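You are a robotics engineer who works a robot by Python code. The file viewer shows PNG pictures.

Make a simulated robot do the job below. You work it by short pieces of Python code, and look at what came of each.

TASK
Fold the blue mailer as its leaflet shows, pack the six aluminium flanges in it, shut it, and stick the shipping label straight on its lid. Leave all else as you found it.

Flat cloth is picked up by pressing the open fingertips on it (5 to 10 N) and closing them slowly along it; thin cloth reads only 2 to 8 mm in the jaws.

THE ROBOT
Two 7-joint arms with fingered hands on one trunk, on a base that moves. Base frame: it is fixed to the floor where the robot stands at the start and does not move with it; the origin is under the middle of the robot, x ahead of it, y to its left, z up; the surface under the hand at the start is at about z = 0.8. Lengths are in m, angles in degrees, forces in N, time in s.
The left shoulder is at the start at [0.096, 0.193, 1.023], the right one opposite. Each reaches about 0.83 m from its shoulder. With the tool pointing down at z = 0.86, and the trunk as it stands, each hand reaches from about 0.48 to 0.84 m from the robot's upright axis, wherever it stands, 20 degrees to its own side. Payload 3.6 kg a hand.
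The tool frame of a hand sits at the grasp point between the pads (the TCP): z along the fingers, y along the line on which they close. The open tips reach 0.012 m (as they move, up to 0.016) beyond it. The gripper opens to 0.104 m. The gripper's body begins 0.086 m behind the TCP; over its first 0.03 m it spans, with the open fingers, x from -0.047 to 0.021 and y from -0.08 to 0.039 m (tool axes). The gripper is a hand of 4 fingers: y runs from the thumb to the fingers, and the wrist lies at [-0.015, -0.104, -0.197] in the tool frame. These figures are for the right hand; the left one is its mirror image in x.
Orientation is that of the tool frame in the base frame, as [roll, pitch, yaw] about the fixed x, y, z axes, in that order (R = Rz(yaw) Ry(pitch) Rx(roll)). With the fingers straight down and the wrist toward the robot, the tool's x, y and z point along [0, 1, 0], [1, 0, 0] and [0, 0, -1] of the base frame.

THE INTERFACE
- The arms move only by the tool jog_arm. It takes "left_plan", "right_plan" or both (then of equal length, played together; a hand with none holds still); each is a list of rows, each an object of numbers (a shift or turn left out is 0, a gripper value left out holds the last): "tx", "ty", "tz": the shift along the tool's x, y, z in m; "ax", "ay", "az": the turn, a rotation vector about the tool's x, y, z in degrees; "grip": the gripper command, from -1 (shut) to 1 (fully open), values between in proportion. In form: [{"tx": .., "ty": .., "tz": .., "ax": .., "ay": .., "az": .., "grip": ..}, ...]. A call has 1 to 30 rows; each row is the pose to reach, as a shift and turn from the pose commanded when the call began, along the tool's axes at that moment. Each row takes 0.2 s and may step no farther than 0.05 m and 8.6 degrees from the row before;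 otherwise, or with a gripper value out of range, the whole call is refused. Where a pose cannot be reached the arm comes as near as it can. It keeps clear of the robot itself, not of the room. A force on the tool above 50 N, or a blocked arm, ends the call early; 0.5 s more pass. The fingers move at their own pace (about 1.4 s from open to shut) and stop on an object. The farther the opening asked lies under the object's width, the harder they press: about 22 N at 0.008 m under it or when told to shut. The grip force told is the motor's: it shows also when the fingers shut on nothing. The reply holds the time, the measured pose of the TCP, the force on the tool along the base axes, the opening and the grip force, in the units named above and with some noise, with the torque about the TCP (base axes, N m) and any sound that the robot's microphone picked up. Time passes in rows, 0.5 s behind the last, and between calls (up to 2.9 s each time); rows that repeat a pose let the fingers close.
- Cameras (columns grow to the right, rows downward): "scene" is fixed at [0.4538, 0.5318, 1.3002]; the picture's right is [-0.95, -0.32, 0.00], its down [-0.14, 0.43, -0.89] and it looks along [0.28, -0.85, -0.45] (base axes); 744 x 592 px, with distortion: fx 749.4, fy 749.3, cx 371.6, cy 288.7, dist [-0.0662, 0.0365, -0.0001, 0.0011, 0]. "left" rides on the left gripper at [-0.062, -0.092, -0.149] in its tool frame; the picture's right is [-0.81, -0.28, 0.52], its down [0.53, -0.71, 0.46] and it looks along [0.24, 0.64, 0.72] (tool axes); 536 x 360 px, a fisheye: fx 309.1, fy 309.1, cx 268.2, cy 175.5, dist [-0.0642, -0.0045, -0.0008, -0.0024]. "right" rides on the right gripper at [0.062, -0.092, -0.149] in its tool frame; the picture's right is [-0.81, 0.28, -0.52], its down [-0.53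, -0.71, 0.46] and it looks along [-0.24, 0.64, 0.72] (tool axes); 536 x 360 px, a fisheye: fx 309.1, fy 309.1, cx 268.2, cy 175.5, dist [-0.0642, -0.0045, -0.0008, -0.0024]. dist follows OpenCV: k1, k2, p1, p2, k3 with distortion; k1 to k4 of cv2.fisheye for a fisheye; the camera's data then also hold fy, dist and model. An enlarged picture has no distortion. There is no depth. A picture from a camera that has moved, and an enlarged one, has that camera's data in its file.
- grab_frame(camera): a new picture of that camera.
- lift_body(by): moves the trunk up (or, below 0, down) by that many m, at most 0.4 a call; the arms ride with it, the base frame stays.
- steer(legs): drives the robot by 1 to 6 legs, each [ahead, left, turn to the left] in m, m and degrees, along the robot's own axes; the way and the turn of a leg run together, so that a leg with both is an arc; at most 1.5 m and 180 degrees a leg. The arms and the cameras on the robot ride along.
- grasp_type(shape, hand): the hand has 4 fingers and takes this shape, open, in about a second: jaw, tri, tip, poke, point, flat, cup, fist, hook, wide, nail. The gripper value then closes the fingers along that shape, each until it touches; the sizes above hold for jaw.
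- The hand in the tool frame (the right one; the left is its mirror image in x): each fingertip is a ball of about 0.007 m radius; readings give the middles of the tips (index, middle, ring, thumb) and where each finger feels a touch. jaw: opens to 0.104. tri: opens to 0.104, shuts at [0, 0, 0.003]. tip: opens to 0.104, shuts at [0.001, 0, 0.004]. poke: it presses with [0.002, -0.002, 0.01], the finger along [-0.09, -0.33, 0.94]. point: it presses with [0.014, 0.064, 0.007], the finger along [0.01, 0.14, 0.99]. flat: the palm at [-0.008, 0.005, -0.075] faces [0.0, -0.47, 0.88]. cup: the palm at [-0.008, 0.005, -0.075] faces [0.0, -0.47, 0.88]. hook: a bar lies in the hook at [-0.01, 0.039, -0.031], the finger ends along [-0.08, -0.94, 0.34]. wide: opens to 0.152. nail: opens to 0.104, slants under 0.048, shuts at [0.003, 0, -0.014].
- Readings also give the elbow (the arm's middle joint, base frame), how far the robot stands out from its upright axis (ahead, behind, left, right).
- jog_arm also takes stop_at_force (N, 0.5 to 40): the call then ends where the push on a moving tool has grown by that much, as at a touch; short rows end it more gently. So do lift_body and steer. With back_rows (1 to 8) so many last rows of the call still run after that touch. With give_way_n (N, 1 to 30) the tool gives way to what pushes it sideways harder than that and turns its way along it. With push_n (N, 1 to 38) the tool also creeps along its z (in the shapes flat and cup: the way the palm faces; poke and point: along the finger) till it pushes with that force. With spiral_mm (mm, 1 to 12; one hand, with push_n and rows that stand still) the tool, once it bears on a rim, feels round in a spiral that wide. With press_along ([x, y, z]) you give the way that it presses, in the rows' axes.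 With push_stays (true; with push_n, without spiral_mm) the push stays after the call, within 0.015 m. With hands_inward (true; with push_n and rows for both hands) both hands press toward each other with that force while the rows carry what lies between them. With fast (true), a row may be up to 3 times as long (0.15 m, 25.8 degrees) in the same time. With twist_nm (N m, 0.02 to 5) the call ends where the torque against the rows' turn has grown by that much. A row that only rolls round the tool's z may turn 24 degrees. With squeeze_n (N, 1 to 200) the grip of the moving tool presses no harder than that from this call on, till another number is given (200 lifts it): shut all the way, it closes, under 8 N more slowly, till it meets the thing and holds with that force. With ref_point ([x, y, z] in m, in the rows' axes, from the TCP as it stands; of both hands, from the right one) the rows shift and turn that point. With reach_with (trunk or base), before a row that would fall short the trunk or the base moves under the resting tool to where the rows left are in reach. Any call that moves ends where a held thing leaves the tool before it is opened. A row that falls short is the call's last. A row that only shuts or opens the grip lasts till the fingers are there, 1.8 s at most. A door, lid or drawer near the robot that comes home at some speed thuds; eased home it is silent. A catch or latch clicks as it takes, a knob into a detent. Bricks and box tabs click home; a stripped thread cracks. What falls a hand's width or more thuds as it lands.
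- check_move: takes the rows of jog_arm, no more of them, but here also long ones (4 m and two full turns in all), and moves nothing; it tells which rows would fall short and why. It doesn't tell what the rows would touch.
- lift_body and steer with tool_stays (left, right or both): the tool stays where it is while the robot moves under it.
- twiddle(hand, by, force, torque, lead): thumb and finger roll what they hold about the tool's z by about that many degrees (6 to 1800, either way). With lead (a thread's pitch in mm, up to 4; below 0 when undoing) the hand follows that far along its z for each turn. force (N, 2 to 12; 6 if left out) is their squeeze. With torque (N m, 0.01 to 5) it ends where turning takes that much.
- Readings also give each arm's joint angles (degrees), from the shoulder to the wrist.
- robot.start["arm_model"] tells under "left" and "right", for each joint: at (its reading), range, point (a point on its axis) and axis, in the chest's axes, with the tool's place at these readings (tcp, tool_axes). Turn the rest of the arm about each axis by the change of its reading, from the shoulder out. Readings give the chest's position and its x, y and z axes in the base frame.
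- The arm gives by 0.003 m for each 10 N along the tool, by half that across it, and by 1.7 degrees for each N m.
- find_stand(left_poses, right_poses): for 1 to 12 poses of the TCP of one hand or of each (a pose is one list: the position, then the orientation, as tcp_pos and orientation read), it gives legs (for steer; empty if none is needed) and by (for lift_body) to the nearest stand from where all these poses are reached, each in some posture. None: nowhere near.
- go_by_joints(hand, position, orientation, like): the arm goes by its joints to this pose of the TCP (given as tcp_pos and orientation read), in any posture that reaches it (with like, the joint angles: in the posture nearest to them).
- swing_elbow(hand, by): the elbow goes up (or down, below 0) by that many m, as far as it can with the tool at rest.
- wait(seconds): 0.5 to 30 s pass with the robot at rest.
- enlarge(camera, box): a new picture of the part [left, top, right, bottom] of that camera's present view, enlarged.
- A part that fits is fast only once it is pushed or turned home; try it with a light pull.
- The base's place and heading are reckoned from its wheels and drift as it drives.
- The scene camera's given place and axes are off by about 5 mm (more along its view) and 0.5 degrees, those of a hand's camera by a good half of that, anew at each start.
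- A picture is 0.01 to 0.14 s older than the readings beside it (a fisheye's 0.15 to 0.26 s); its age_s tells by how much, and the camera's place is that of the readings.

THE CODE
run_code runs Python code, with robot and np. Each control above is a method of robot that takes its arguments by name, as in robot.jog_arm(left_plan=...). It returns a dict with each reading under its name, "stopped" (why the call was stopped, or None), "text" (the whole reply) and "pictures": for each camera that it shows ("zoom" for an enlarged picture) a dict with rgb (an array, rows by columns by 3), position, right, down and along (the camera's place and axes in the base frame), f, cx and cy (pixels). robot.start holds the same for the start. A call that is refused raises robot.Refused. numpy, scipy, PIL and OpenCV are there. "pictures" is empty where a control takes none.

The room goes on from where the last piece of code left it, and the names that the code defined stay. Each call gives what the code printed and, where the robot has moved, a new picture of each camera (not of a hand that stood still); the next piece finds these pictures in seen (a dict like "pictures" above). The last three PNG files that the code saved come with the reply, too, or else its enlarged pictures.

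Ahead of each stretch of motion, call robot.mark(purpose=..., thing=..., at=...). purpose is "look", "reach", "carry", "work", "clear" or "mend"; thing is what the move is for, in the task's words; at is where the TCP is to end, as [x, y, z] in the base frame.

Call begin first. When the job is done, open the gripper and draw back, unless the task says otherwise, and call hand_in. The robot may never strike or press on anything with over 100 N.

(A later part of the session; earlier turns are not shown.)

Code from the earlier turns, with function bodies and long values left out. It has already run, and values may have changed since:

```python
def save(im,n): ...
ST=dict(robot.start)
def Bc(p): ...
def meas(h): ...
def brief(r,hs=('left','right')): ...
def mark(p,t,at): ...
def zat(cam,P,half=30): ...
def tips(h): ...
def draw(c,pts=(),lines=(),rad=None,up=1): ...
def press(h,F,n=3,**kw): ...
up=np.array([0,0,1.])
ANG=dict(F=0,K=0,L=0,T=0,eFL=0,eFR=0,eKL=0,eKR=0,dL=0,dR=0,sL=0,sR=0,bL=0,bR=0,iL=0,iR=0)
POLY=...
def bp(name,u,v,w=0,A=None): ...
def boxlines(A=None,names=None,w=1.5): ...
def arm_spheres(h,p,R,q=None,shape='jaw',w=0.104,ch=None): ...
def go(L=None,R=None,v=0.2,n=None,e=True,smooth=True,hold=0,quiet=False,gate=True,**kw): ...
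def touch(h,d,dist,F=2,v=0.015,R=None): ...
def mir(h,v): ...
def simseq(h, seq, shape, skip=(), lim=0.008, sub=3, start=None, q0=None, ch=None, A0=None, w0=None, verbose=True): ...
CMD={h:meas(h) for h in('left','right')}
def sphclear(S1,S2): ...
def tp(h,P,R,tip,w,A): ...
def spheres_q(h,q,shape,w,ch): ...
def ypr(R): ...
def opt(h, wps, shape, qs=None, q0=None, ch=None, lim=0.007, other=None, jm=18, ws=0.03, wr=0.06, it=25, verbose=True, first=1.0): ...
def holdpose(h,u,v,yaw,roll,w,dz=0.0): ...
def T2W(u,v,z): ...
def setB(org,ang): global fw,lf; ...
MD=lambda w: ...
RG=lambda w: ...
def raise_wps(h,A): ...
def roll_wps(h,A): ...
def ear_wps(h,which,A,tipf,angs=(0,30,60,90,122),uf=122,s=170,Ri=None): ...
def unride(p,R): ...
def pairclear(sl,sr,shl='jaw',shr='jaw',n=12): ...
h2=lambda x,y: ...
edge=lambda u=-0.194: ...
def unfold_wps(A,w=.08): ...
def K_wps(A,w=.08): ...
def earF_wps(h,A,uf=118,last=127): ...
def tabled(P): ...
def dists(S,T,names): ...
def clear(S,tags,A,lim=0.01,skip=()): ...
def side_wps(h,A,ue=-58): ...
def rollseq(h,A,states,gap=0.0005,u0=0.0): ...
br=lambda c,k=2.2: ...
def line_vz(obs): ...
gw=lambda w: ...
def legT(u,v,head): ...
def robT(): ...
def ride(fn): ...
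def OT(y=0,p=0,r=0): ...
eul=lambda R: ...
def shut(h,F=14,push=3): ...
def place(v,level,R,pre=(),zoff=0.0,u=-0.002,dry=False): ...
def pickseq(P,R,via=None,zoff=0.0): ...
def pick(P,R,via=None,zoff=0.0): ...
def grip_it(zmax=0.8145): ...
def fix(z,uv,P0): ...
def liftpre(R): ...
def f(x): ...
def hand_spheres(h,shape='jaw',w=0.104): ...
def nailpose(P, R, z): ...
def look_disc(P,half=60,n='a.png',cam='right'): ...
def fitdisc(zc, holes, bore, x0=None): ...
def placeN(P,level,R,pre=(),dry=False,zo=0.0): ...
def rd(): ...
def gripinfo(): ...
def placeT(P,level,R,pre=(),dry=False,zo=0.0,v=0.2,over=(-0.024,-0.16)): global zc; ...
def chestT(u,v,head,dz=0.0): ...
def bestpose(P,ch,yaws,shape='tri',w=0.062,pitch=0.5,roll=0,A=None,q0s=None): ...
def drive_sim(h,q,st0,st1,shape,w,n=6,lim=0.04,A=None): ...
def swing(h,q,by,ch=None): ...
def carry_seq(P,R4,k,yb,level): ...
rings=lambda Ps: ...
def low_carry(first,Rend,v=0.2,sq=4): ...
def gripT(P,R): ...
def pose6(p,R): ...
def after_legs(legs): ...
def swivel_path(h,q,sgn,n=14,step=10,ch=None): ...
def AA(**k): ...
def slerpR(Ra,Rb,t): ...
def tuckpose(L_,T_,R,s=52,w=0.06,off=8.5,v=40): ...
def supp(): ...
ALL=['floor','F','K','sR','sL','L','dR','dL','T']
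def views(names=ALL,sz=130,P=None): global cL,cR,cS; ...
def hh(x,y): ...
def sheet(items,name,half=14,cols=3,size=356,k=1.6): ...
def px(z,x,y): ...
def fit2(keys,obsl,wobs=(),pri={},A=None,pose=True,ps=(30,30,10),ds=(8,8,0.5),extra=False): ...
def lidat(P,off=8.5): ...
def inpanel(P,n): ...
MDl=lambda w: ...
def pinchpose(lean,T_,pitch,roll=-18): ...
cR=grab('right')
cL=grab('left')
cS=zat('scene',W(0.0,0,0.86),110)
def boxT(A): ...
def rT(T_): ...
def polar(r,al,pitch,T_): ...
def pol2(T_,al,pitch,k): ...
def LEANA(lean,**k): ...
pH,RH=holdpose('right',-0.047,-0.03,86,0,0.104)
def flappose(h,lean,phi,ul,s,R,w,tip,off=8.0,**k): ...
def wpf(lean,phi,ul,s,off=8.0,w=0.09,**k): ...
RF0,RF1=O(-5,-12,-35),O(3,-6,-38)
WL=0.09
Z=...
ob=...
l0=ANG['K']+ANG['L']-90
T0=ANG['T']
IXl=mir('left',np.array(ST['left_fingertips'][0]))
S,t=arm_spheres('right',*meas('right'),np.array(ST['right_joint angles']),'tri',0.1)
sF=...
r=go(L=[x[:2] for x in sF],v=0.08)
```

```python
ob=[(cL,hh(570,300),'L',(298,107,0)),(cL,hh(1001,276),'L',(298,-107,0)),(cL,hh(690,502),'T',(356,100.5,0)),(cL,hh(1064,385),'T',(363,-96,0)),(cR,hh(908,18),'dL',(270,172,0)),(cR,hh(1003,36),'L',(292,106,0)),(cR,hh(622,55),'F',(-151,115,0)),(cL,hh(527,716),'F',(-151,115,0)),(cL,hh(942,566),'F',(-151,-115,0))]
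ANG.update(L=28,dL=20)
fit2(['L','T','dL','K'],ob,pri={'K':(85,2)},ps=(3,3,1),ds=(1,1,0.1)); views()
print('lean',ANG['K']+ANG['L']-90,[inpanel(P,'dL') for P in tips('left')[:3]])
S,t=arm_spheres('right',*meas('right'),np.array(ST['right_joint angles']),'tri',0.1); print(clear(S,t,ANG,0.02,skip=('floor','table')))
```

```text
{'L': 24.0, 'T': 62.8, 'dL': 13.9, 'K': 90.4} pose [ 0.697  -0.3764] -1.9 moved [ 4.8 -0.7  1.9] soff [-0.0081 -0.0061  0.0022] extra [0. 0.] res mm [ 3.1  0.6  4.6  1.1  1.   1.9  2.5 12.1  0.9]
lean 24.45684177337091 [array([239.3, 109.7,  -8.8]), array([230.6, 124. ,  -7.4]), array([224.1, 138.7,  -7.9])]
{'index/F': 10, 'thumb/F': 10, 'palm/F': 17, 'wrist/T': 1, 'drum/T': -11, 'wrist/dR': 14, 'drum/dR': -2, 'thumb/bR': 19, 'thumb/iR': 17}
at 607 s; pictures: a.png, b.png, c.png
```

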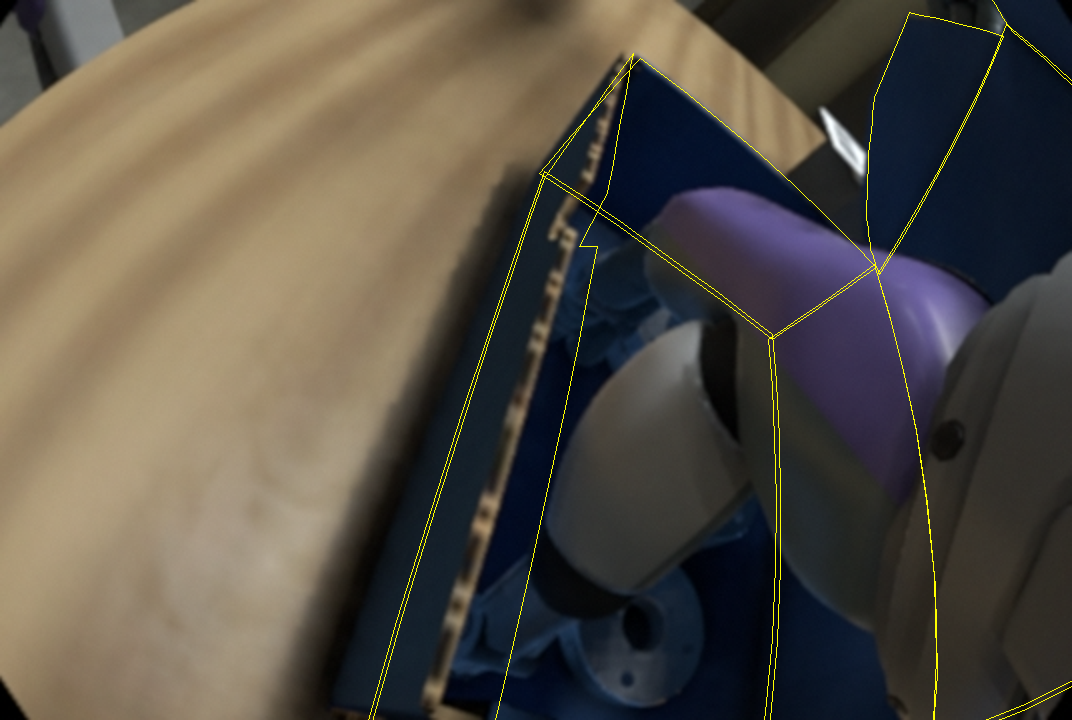

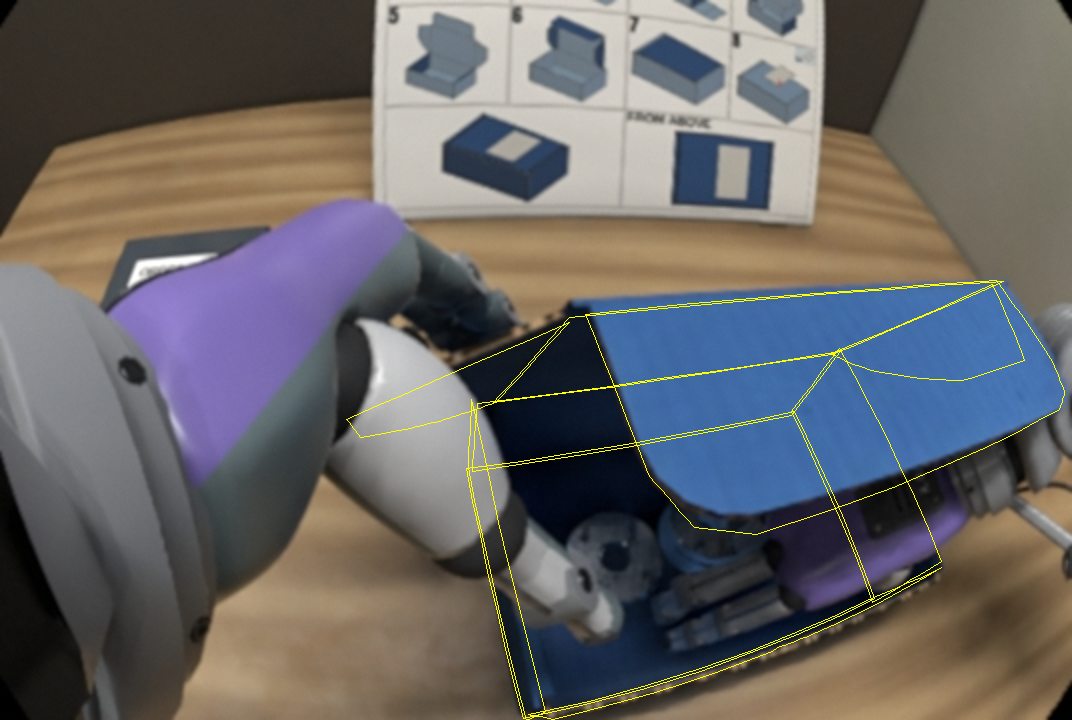

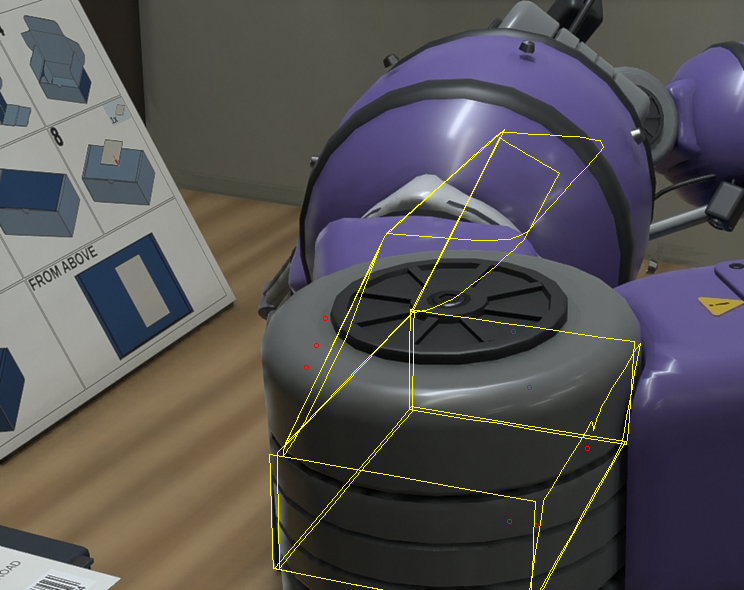

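```python
setB([0.6922,-0.3756],-3.84); ANG.update(K=87,L=25,T=68,dL=15)
sF=[flappose('left',l_,p_,u_,s_,slerpR(RF0,RF1,t),WL,IXl,T=68) for l_,p_,u_,s_,t in ((13,13,82,26,.7),(8,16,75,53,.4),(16,35,74,53,.45),(14,50,74,53,.6),(9,65,74,52,.75),(3,80,74,52,.9),(-1,93,74,52,1))]
simseq('left',sF,'jaw',lim=0.006,w0=WL)
mark('mend','blue mailer',sF[-1][0])
r=go(L=[x[:2] for x in sF[:4]],v=0.07); brief(r,['right'])
ANG.update(sF[3][3]); views()
```

```text
left ikerr 0.0000 [114, 44, -85, 128, 50, -62, 112] {'index/L': (4, 0.3), 'index/dL': (-2, 0.3), 'middle/dL': (-4, 0.3), 'ring/dL': (-4, 0.3)}
L uvz [-23.4 156.5 950.4] ypr [  0.8  -8.  -36.8] F [ 3.8  3.7 -1.1] w 0.0919 gf 0.1 q [115, 52, -86, 128, 58, -56, 101] elb [-0.2   0.56  1.11]
  t | 610.3 | left_touch: [[-0.0059, 0.0506, 0.0068], [0.0098, 0.0478, 0.0073], -, -] | right_still pressing with: 16 | right_touch: [-, [-0.0096, 0.061, 0.0125], -, [0.0028, -0.0628, 0.0078]] | left joints allow a turn about the tool's z of: [40.0, -140.0]
R uvz [-48.2 -30.4 812.9] ypr [87.2  1.6 -0.6] F [-1.3 -4.2 17.3] w 0.0943 gf 0.0 q [76, 55, -52, 103, 97, -69, -55] elb [-0.28 -0.29  1.  ]
  t | 610.3 | left_touch: [[-0.0059, 0.0506, 0.0068], [0.0098, 0.0478, 0.0073], -, -] | right_still pressing with: 16 | right_touch: [-, [-0.0096, 0.061, 0.0125], -, [0.0028, -0.0628, 0.0078]] | left joints allow a turn about the tool's z of: [40.0, -140.0]
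at 613 s; pictures: scene, left, a.png, b.png, c.png
```

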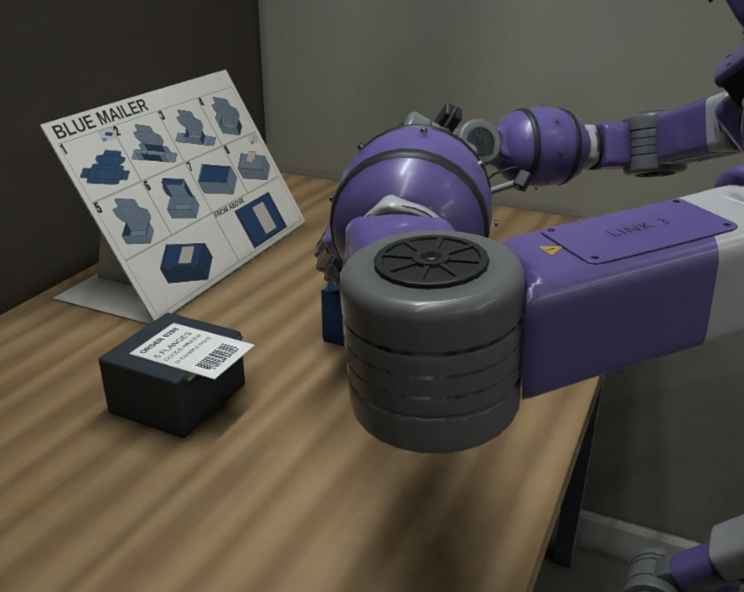

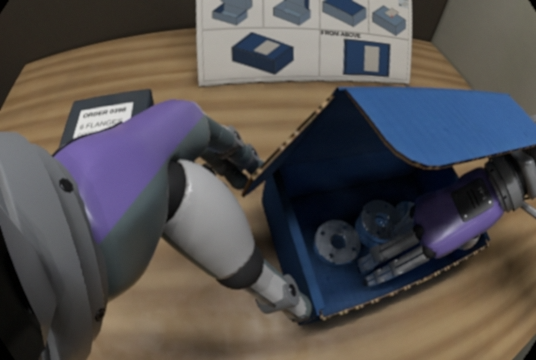

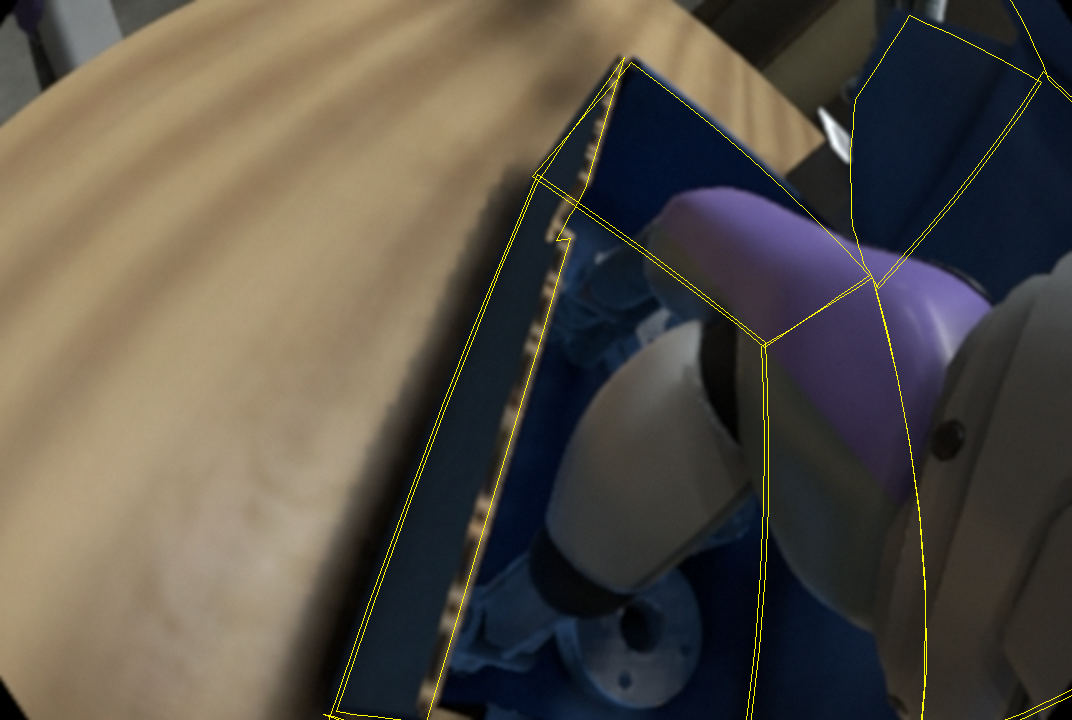

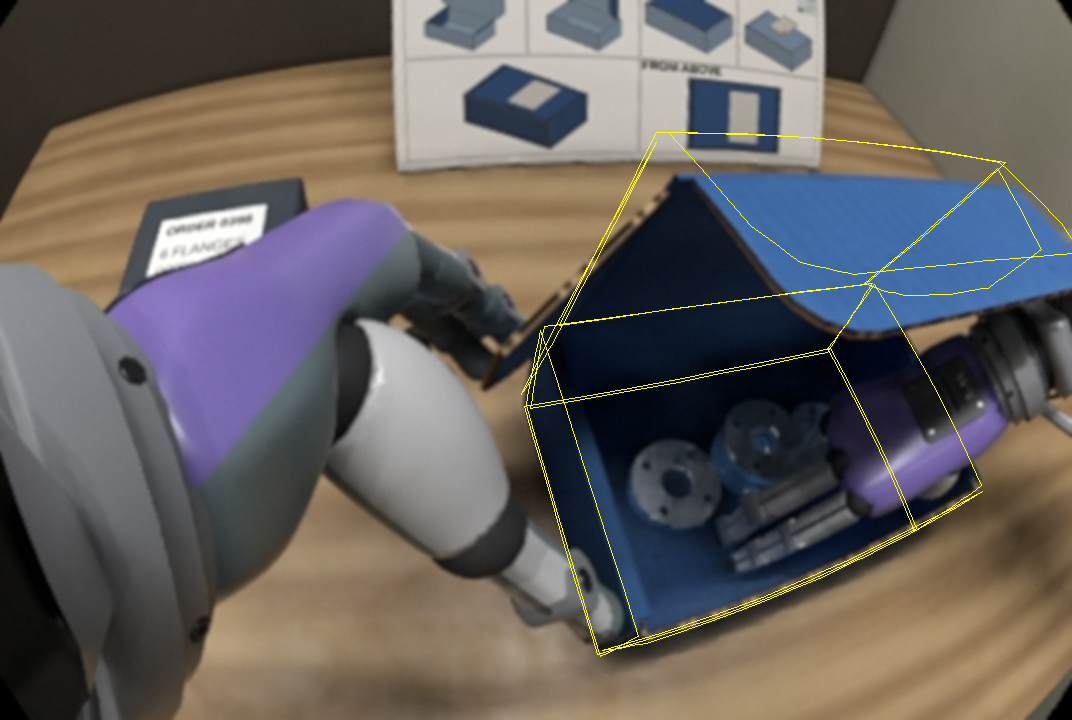

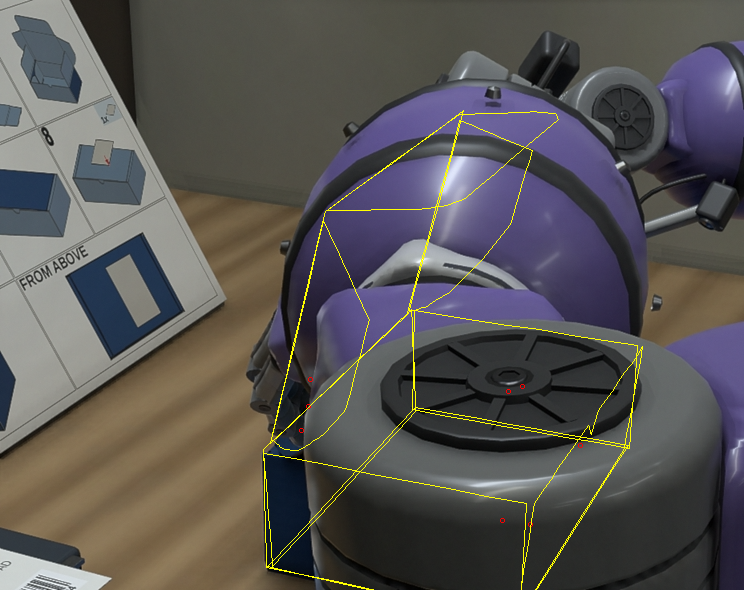

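```python
print(ANG)
views()
```

```text
{'F': 84.71764796063016, 'K': 87, 'L': 17, 'T': 68, 'eFL': 90, 'eFR': 90, 'eKL': 90, 'eKR': 90, 'dL': 50, 'dR': 35.5, 'sL': 90, 'sR': 90, 'bL': 88, 'bR': 88, 'iL': 92, 'iR': 92, 'ext': 2.181326356906719, 'kz': -1.2494986384582016}
at 616 s; pictures: a.png, b.png, c.png
```

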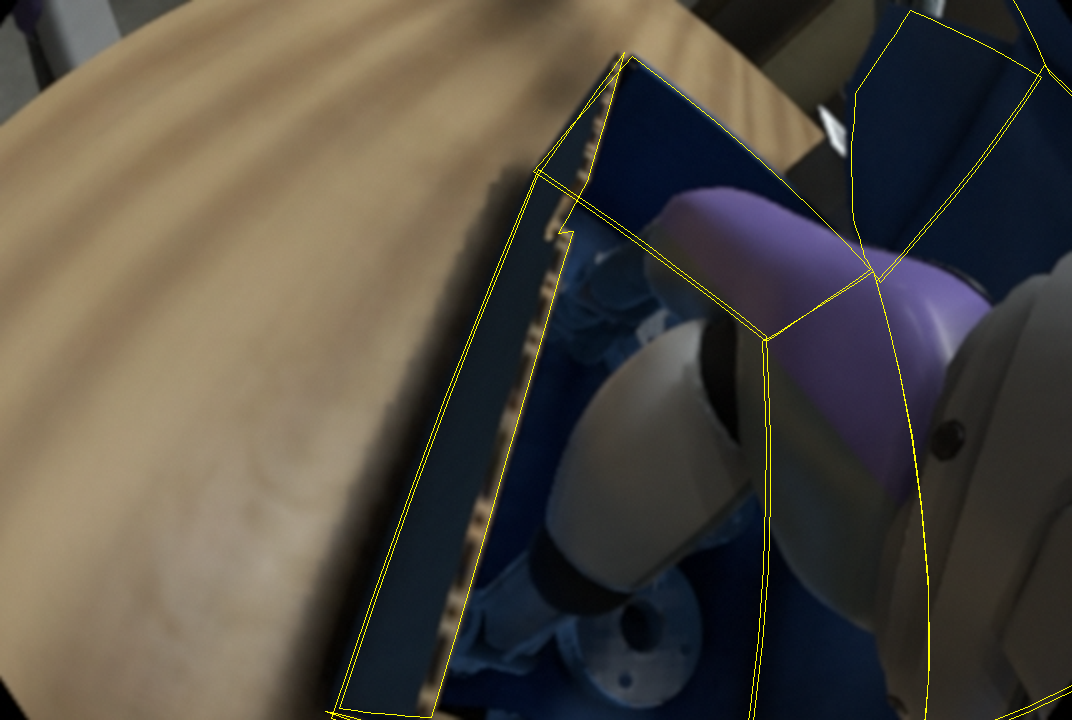

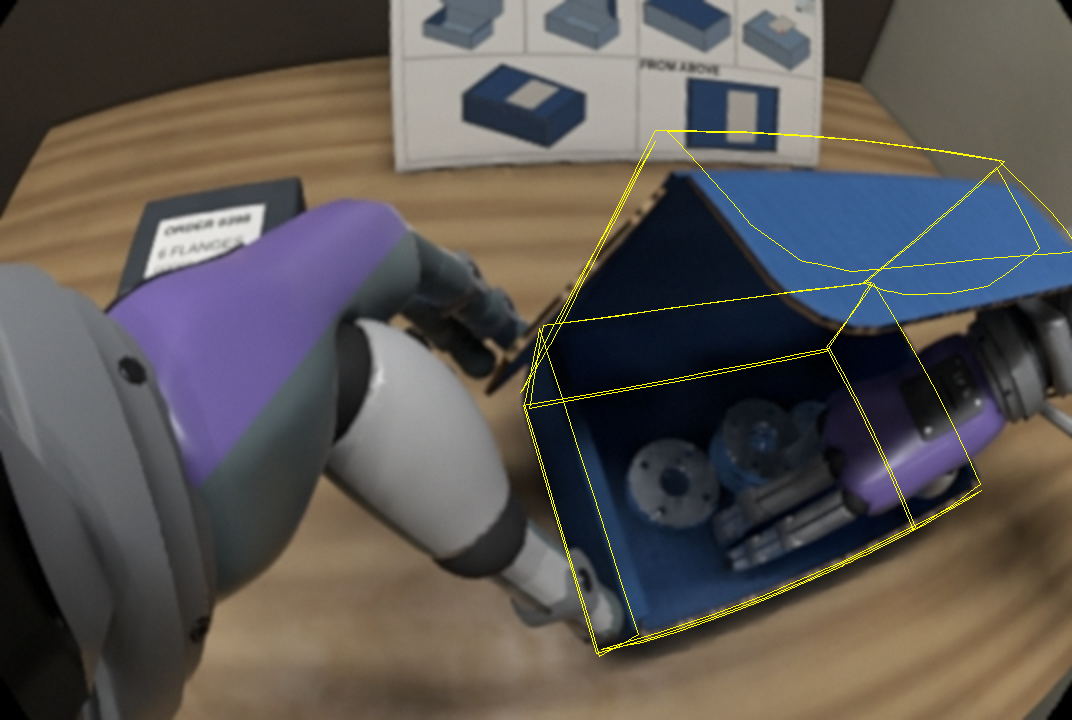

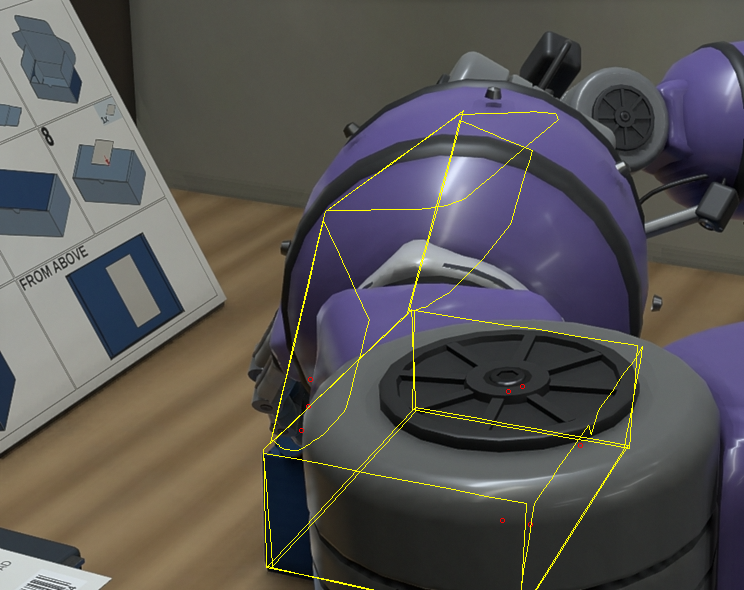

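```python
print({k:POLY[k] for k in ['L','dL','dR','T','K','F']})
print(ALL)
print(WL,IXl,ypr(RF0),ypr(RF1))
print(ST['text'] if 'text' in ST else ST)
z=zat('left',bp('dL',225,160),110); save(br(z['rgb']) if False else draw(z,list(tips('left')),[]),'a.png')
```

```text
{'L': [(151.5, -107), (298, -107), (298, 107), (151.5, 107)], 'dL': [(153, 106), (156, 120), (166, 137), (190, 157), (216, 172), (270, 172), (292, 106)], 'dR': [(153, -106), (156, -120), (166, -137), (190, -157), (216, -172), (270, -172), (292, -106)], 'T': [(298, -102), (348, -102), (363, -96), (368.8, -82), (368.8, 82), (363, 96), (348, 102), (298, 102)], 'K': [(76, -115), (151.5, -115), (151.5, 115), (76, 115)], 'F': [(-76, -115), (-151, -115), (-151, -11), (-140, 0), (-151, 11), (-151, 115), (-76, 115)]}
['floor', 'F', 'K', 'sR', 'sL', 'L', 'dR', 'dL', 'T']
0.09 [0.0049 0.0513 0.0047] [ -4.2211 -12.     -35.    ] [  3.7789  -6.     -38.    ]
t: 0.0
left_tcp_pos: [0.5411, 0.0455, 1.0879]
left_orientation: [179.9, 0.1, 90.0]
left_contact_force: [0.4, -0.6, 0.1]
left_ft_torque: [0.02, -0.04, -0.01]
left_grip_width: 0.1036
left_finger_force: 0.1
left_shape: jaw
left_fingertips: [[-0.0054, 0.0578, 0.0024], [0.0115, 0.0591, 0.0046], [0.028, 0.0599, 0.0001], [0.0005, -0.0594, 0.0023]]
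left_joint angles: [139.6, 20.7, -55.5, 94.3, 67.2, -115.2, 61.5]
left_elbow: [0.3836, 0.2823, 1.1029]
right_tcp_pos: [0.4182, -0.3351, 1.0331]
right_orientation: [180.0, 0.0, 89.9]
right_contact_force: [-0.3, -0.4, 0.2]
right_ft_torque: [-0.02, -0.03, 0.01]
right_grip_width: 0.1037
right_finger_force: 0.0
right_shape: jaw
right_fingertips: [[0.0064, 0.0577, 0.0029], [-0.0114, 0.0587, 0.0041], [-0.0277, 0.0589, -0.0001], [-0.0002, -0.0589, 0.0027]]
right_joint angles: [63.0, 118.4, 0.6, 122.7, 109.0, -66.4, 31.5]
right_elbow: [0.0582, -0.4679, 1.169]
trunk travel left (down, up): [-0.25, 0.286]
robot x, y, heading: [-0.0002, 0.002, -0.2]
stands out: [0.618, 0.292, 0.355, 0.544]
chest position: [0.0805, -0.0, 1.0349]
chest axes: [[0.8012, 0.0, -0.5984], [0.0, 1.0, 0.0], [0.5984, 0.0, 0.8012]]
at 619 s; pictures: a.png
```

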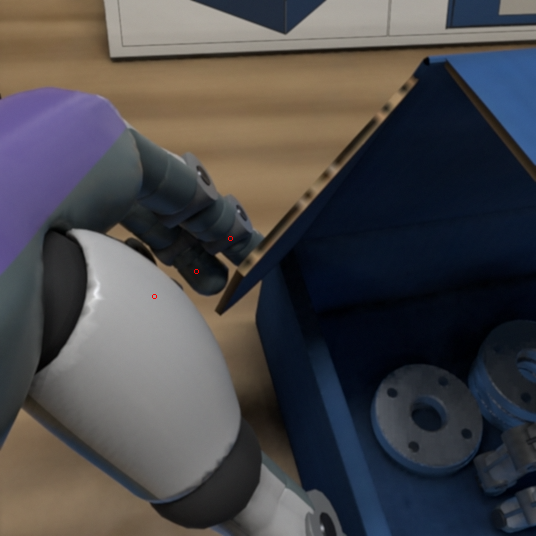

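```python
A=dict(ANG)
obs=[(z,(428,60),'L',(298,107,0)),(z,(416,80),'dL',(292,106,0)),(z,(240,274),'dL',(270,172,0)),(z,(218,313),'dL',(216,172,0)),(cL,hh(835,328),'T',(363,96,0))]
fit2(['L','dL','T'],obs,A=A,pose=False,pri={'T':(70,5)})
print('lean',A['L']+A['K']-90)
save(draw(z,list(tips('left')),boxlines(A,['L','dL','T','K','sL'])),'a.png')
save(draw(cL,[],boxlines(A,ALL),up=2),'b.png')
ANG.update(A)
for t in tips('left'): print(inpanel(t,'dL'), Bc(t).round(3))
print({k:v for k,v in ST.items() if 'left' in k})
```

```text
{'L': 24.3, 'dL': 37.8, 'T': 59.6} pose [ 0.6922 -0.3756] -3.84 moved [0. 0. 0.] soff [-0.0081 -0.0061  0.0022] extra [0. 0.] res mm [1.3 1.4 0.6 0.7 1.4]
lean 21.347170692518716
[230.3 154.4 -12.4] [0.032 0.152 0.943]
[223.  168.5 -13.7] [0.027 0.164 0.934]
[217.2 182.9 -18.6] [0.025 0.178 0.926]
[282.3 215.   62.1] [-0.076  0.154  0.957]
{'left_tcp_pos': [0.6793, -0.2179, 0.9504], 'left_orientation': [-170.0, 36.4, 92.9], 'left_contact_force': [4.0, 3.4, -1.1], 'left_ft_torque': [0.05, -0.01, 0.19], 'left_grip_width': 0.0919, 'left_finger_force': 0.1, 'left_shape': 'jaw', 'left_fingertips': [[-0.0046, 0.0557, 0.0028], [0.011, 0.0528, 0.0037], [0.027, 0.0516, 0.001], [-0.0006, -0.0534, 0.002]], 'left_joint angles': [115.0, 52.1, -86.1, 127.6, 58.3, -56.4, 101.2], 'left_elbow': [0.5312, 0.1944, 1.1082], 'trunk travel left (down, up)': [-0.362, 0.174], "left joints allow a turn about the tool's z of": [40.0, -140.0], 'left_touch': [[-0.0059, 0.0506, 0.0068], [0.0098, 0.0478, 0.0073], None, None], 'stopped in row 6 (left hand)': "the force on the tool changed by as much as was asked; the commanded pose now lies on the row's line, as far along as the tool got", 'left_mean force': [-0.19, -0.3, 0.06], 'left_still pressing with': 22, 'stopped in row 5 (left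 hand)': "the force on the tool changed by as much as was asked; the commanded pose now lies on the row's line, as far along as the tool got", 'stopped in row 4 (left hand)': "the force on the tool changed by as much as was asked; the commanded pose now lies on the row's line, as far along as the tool got", 'stopped in row 3 (left hand)': "the force on the tool changed by as much as was asked; the commanded pose now lies on the row's line, as far along as the tool got"}
at 619 s; pictures: a.png, b.png
```

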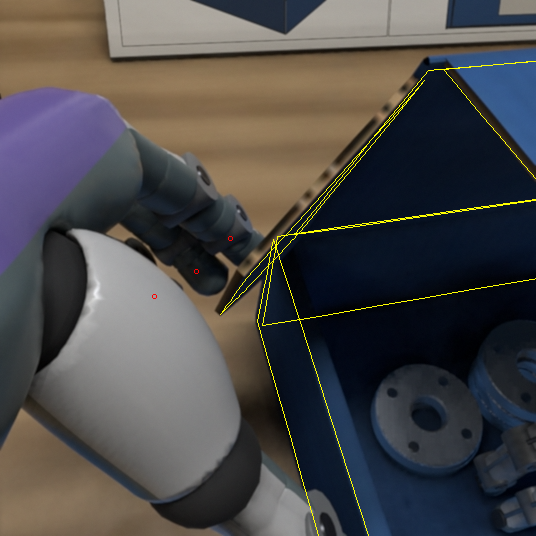

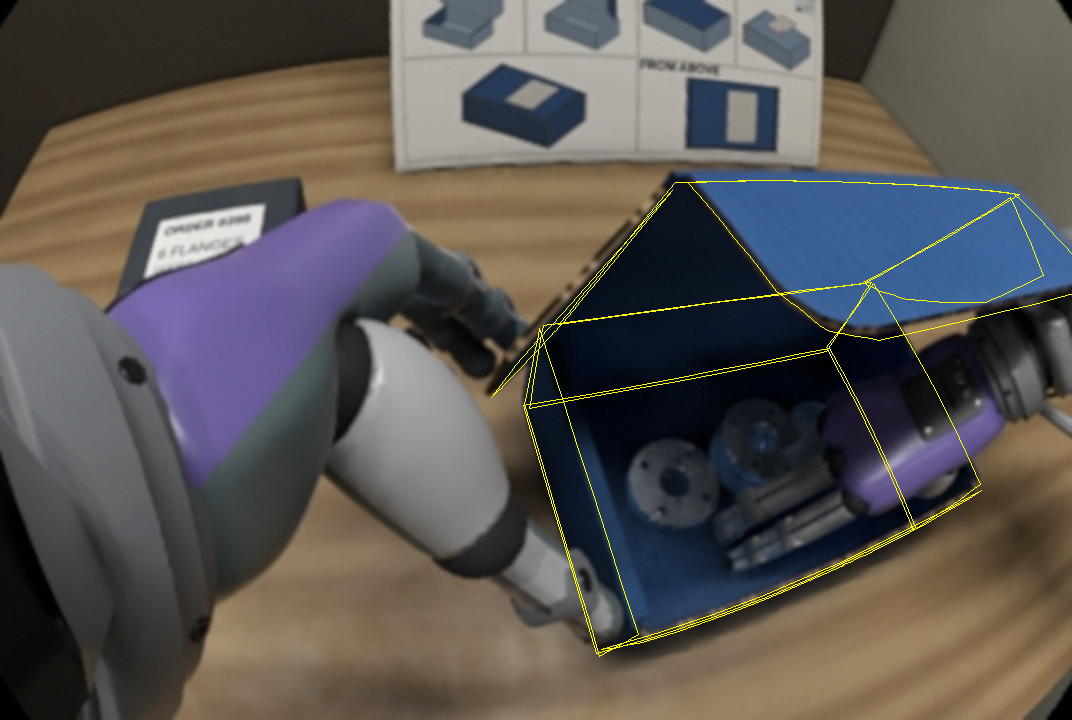

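```python
p,R=CMD['left']; print('cmd tip',inpanel(p+R@mir('left',IXl),'dL'),ypr(R))
ANG['T']=64
sG=[flappose('left',l,ph,ul,s,slerpR(R,RF1,t),WL,IXl,off=7.5) for l,ph,ul,s,t in[(17,50,78,48,.25),(10,65,78,48,.5),(3,80,78,48,.75),(-2,94,78,48,1)]]
for x in sG: print(Bc(x[0]).round(3))
simseq('left',sG,'jaw')
```

```text
cmd tip [229.4 153.3  -4.6] [  0.556   -8.3498 -36.7042]
[-0.025  0.148  0.95 ]
[-0.025  0.138  0.954]
[-0.021  0.126  0.959]
[-0.017  0.114  0.963]
left ikerr 0.0000 [115, 44, -85, 127, 51, -62, 112] {'index/dL': (-2, 0.3), 'middle/dL': (3, 0.3)}
at 619 s; pictures: none, as the robot has not moved
```

```python
mark('work','left dust flap of the blue mailer',sG[1][0])
r=go(L=[x[:2] for x in sG[:2]],v=0.03)
ANG.update(sG[1][3]); views()
```

```text
L uvz [-25.1 140.6 954.9] ypr [  2.3  -7.2 -37.5] F [0.2 3.1 0. ] w 0.0916 gf 0.1 q [114, 49, -86, 129, 53, -58, 107] elb [-0.19  0.55  1.11]
  t | 620.6 | left_touch: [[-0.0088, 0.0478, 0.0084], -, -, -] | right_still pressing with: 16 | right_touch: [-, [-0.0082, 0.0622, 0.0117], -, [0.003, -0.0642, 0.0078]] | left joints allow a turn about the tool's z of: [40.0, -100.0]
at 623 s; pictures: scene, left, a.png, b.png, c.png
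```

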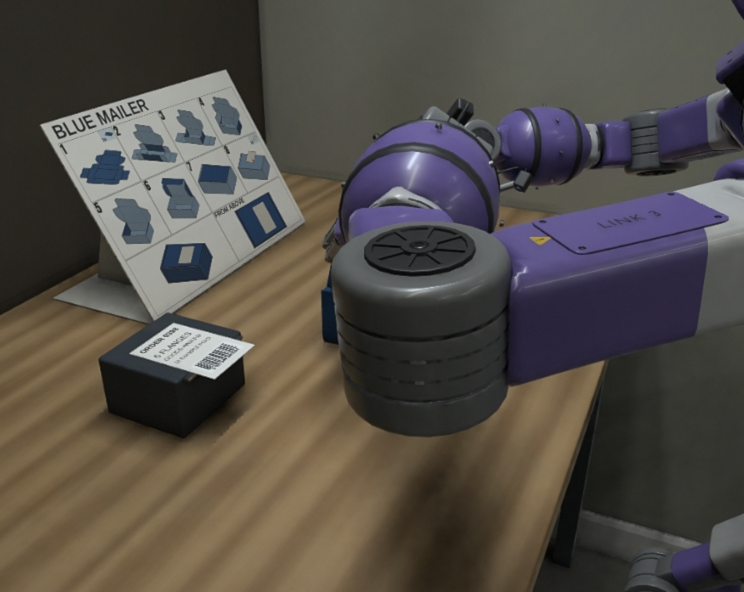

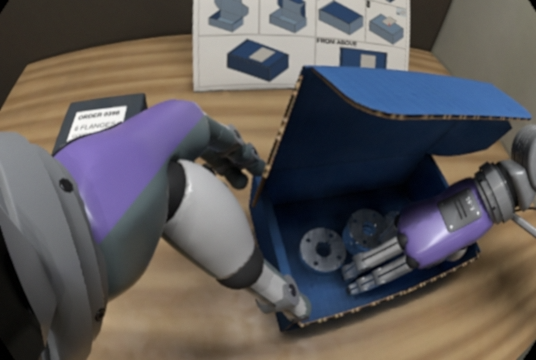

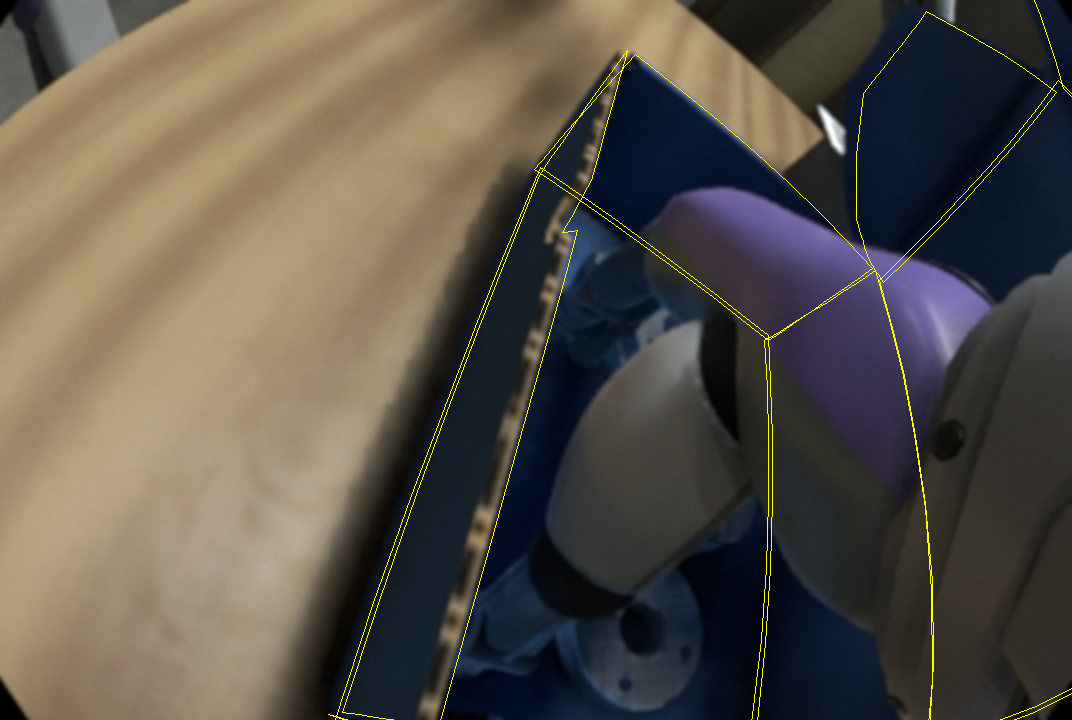

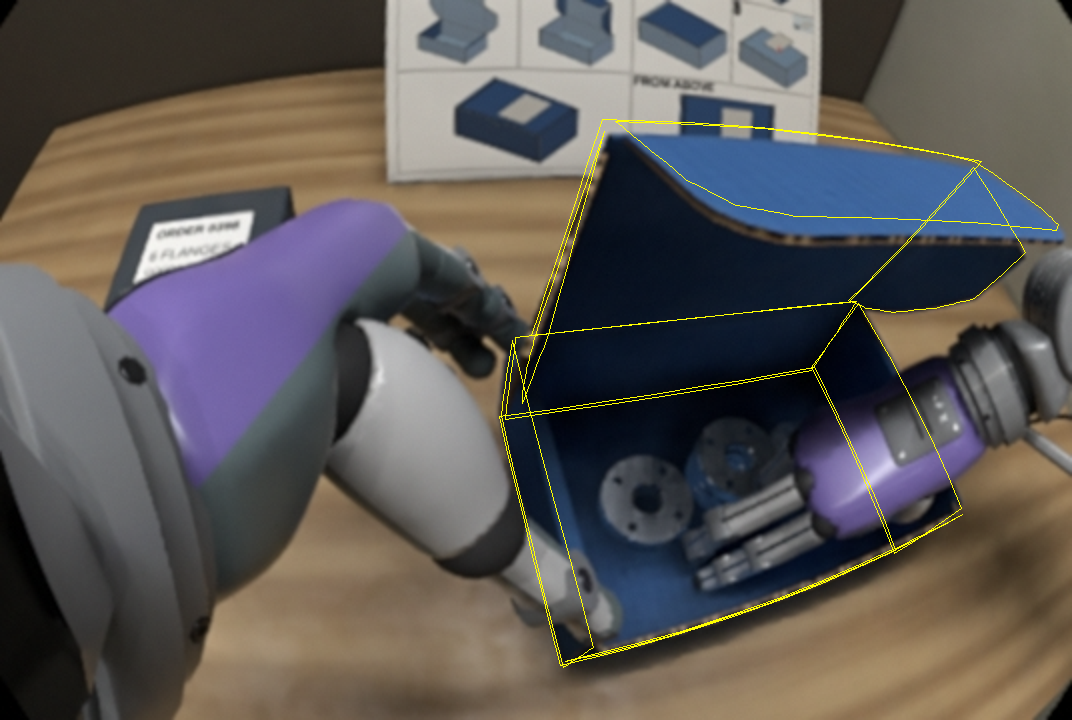

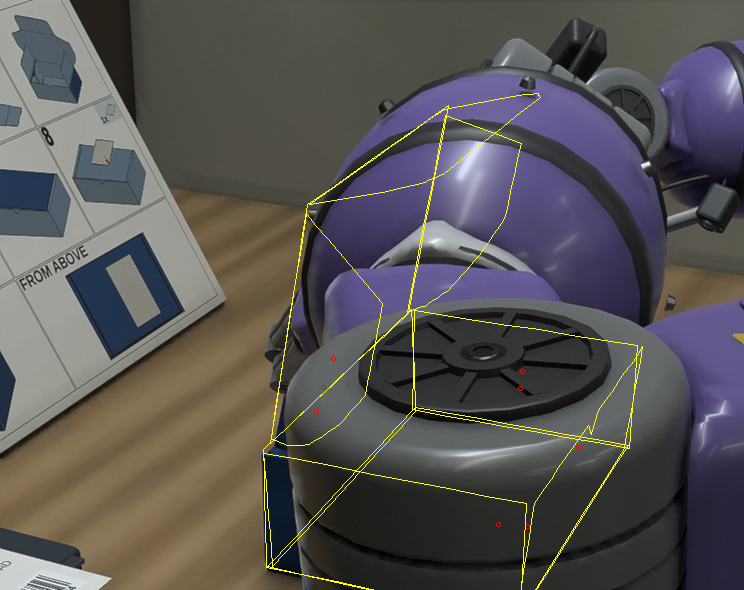

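```python
mark('work','left dust flap of the blue mailer',sG[3][0])
r=go(L=[x[:2] for x in sG[2:]],v=0.035)
ANG.update(sG[3][3]); views()
```

```text
L uvz [-17.2 115.1 964.6] ypr [  4.   -5.8 -38.2] F [-1.1  3.1 -1. ] w 0.0926 gf 0.1 q [114, 44, -85, 127, 50, -62, 112] elb [-0.17  0.53  1.1 ]
  t | 625.5 | left_touch: [[-0.0102, 0.0578, 0.0097], -, -, -] | right_still pressing with: 16 | right_touch: [-, [-0.008, 0.061, 0.0111], -, [0.0033, -0.0647, 0.0075]] | left joints allow a turn about the tool's z of: [50.0, -140.0]
at 628 s; pictures: scene, left, a.png, b.png, c.png
```

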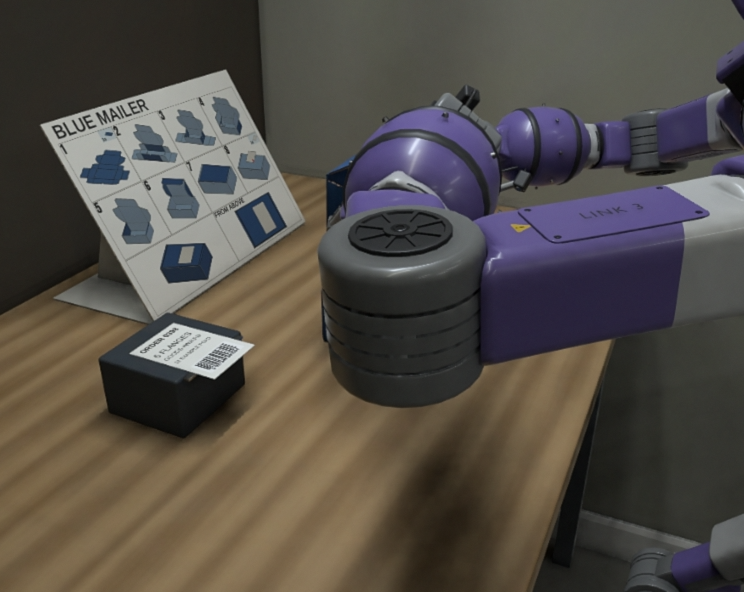

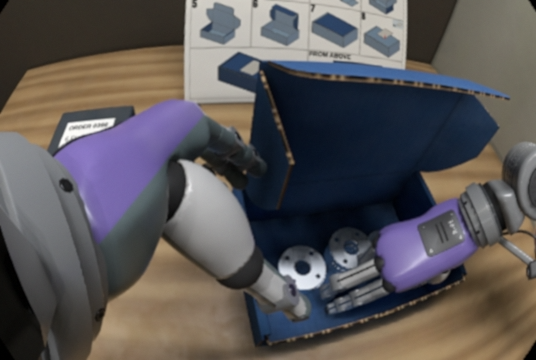

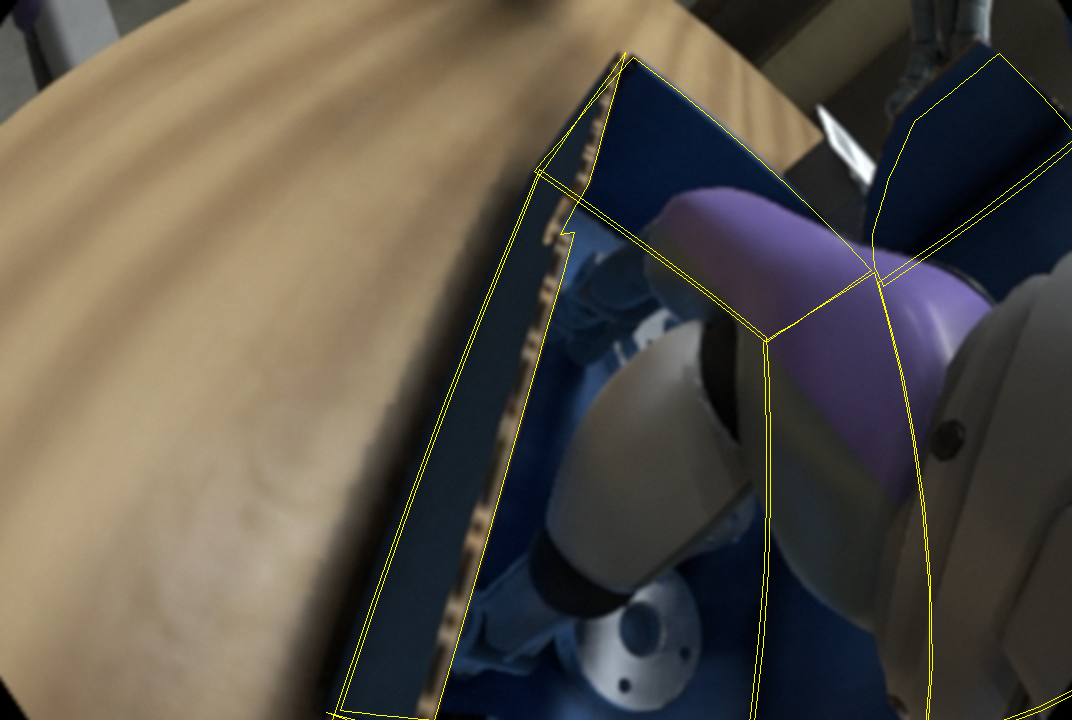

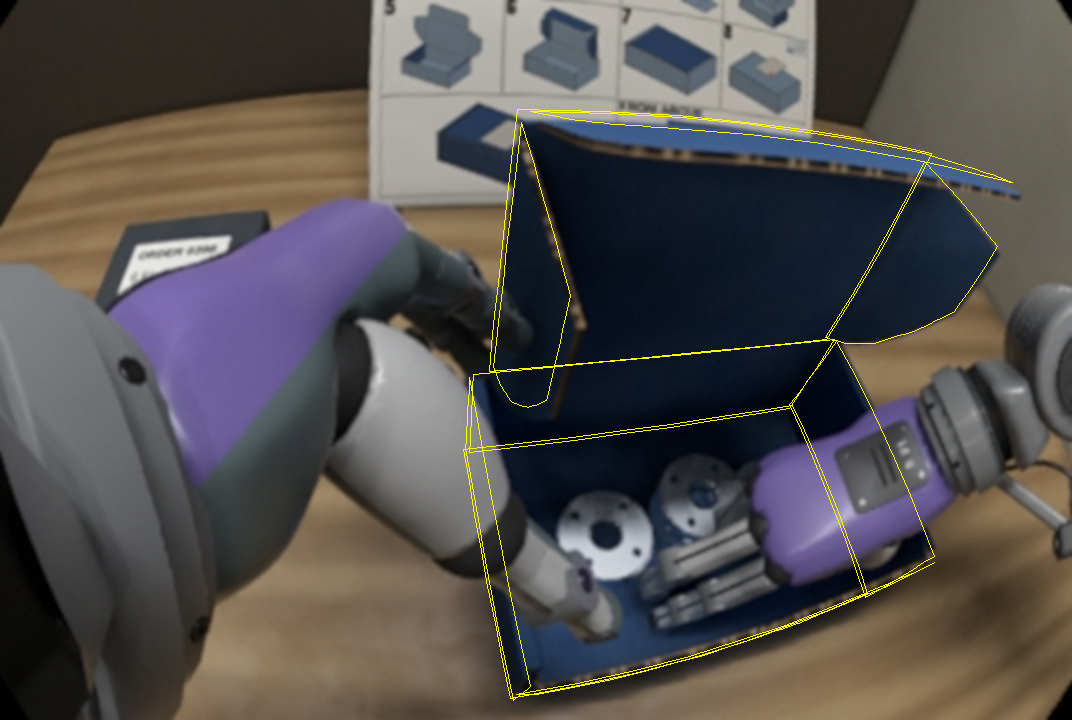

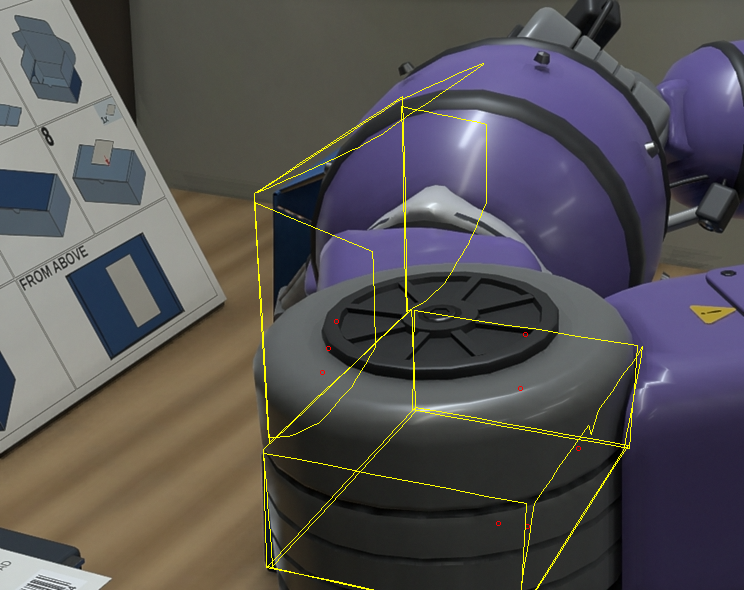

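```python
A=dict(ANG)
obs=[(cL,hh(521,122),'L',(298,107,0)),(cL,hh(584,326),'dL',(270,172,0)),(cL,hh(553,416),'dL',(216,172,0)),(cL,hh(999,247),'dR',(270,-172,0)),(cL,hh(957,313),'dR',(216,-172,0)),(cR,hh(985,43),'dR',(270,-172,0)),(cS,(274,192),'L',(298,107,0)),(cL,hh(1020,196),'T',(368.8,-82,0))]
fit2(['L','dL','dR','T'],obs,A=A,pose=False,pri={'T':(66,6)})
print('lean',A['L']+A['K']-90); ANG.update(A)
save(draw(cL,[],boxlines(A,ALL),up=2),'b.png')
for t in tips('left'): print(inpanel(t,'dL'), Bc(t).round(3))
p,R=CMD['left']; print('cmd tip',inpanel(p+R@mir('left',IXl),'dL'),ypr(R))
```

```text
{'L': 4.6, 'dL': 97.4, 'dR': 33.1, 'T': 61.4} pose [ 0.6922 -0.3756] -3.84 moved [ 0. -0.  0.] soff [-0.0066 -0.001   0.0031] extra [0. 0.] res mm [  0.4   1.1   0.5   4.7   1.5 158.1   0.2   0.5]
lean 1.5930611567975177
[235.3 148.1 -11. ] [0.034 0.111 0.96 ]
[225.  147.7 -24.4] [0.033 0.125 0.949]
[217.7 148.6 -38.9] [0.031 0.139 0.942]
[247.3 251.8 -22.7] [-0.07   0.11   0.969]
cmd tip [232.4 148.4  -9.7] [  3.7789  -6.     -38.    ]
at 628 s; pictures: b.png
```

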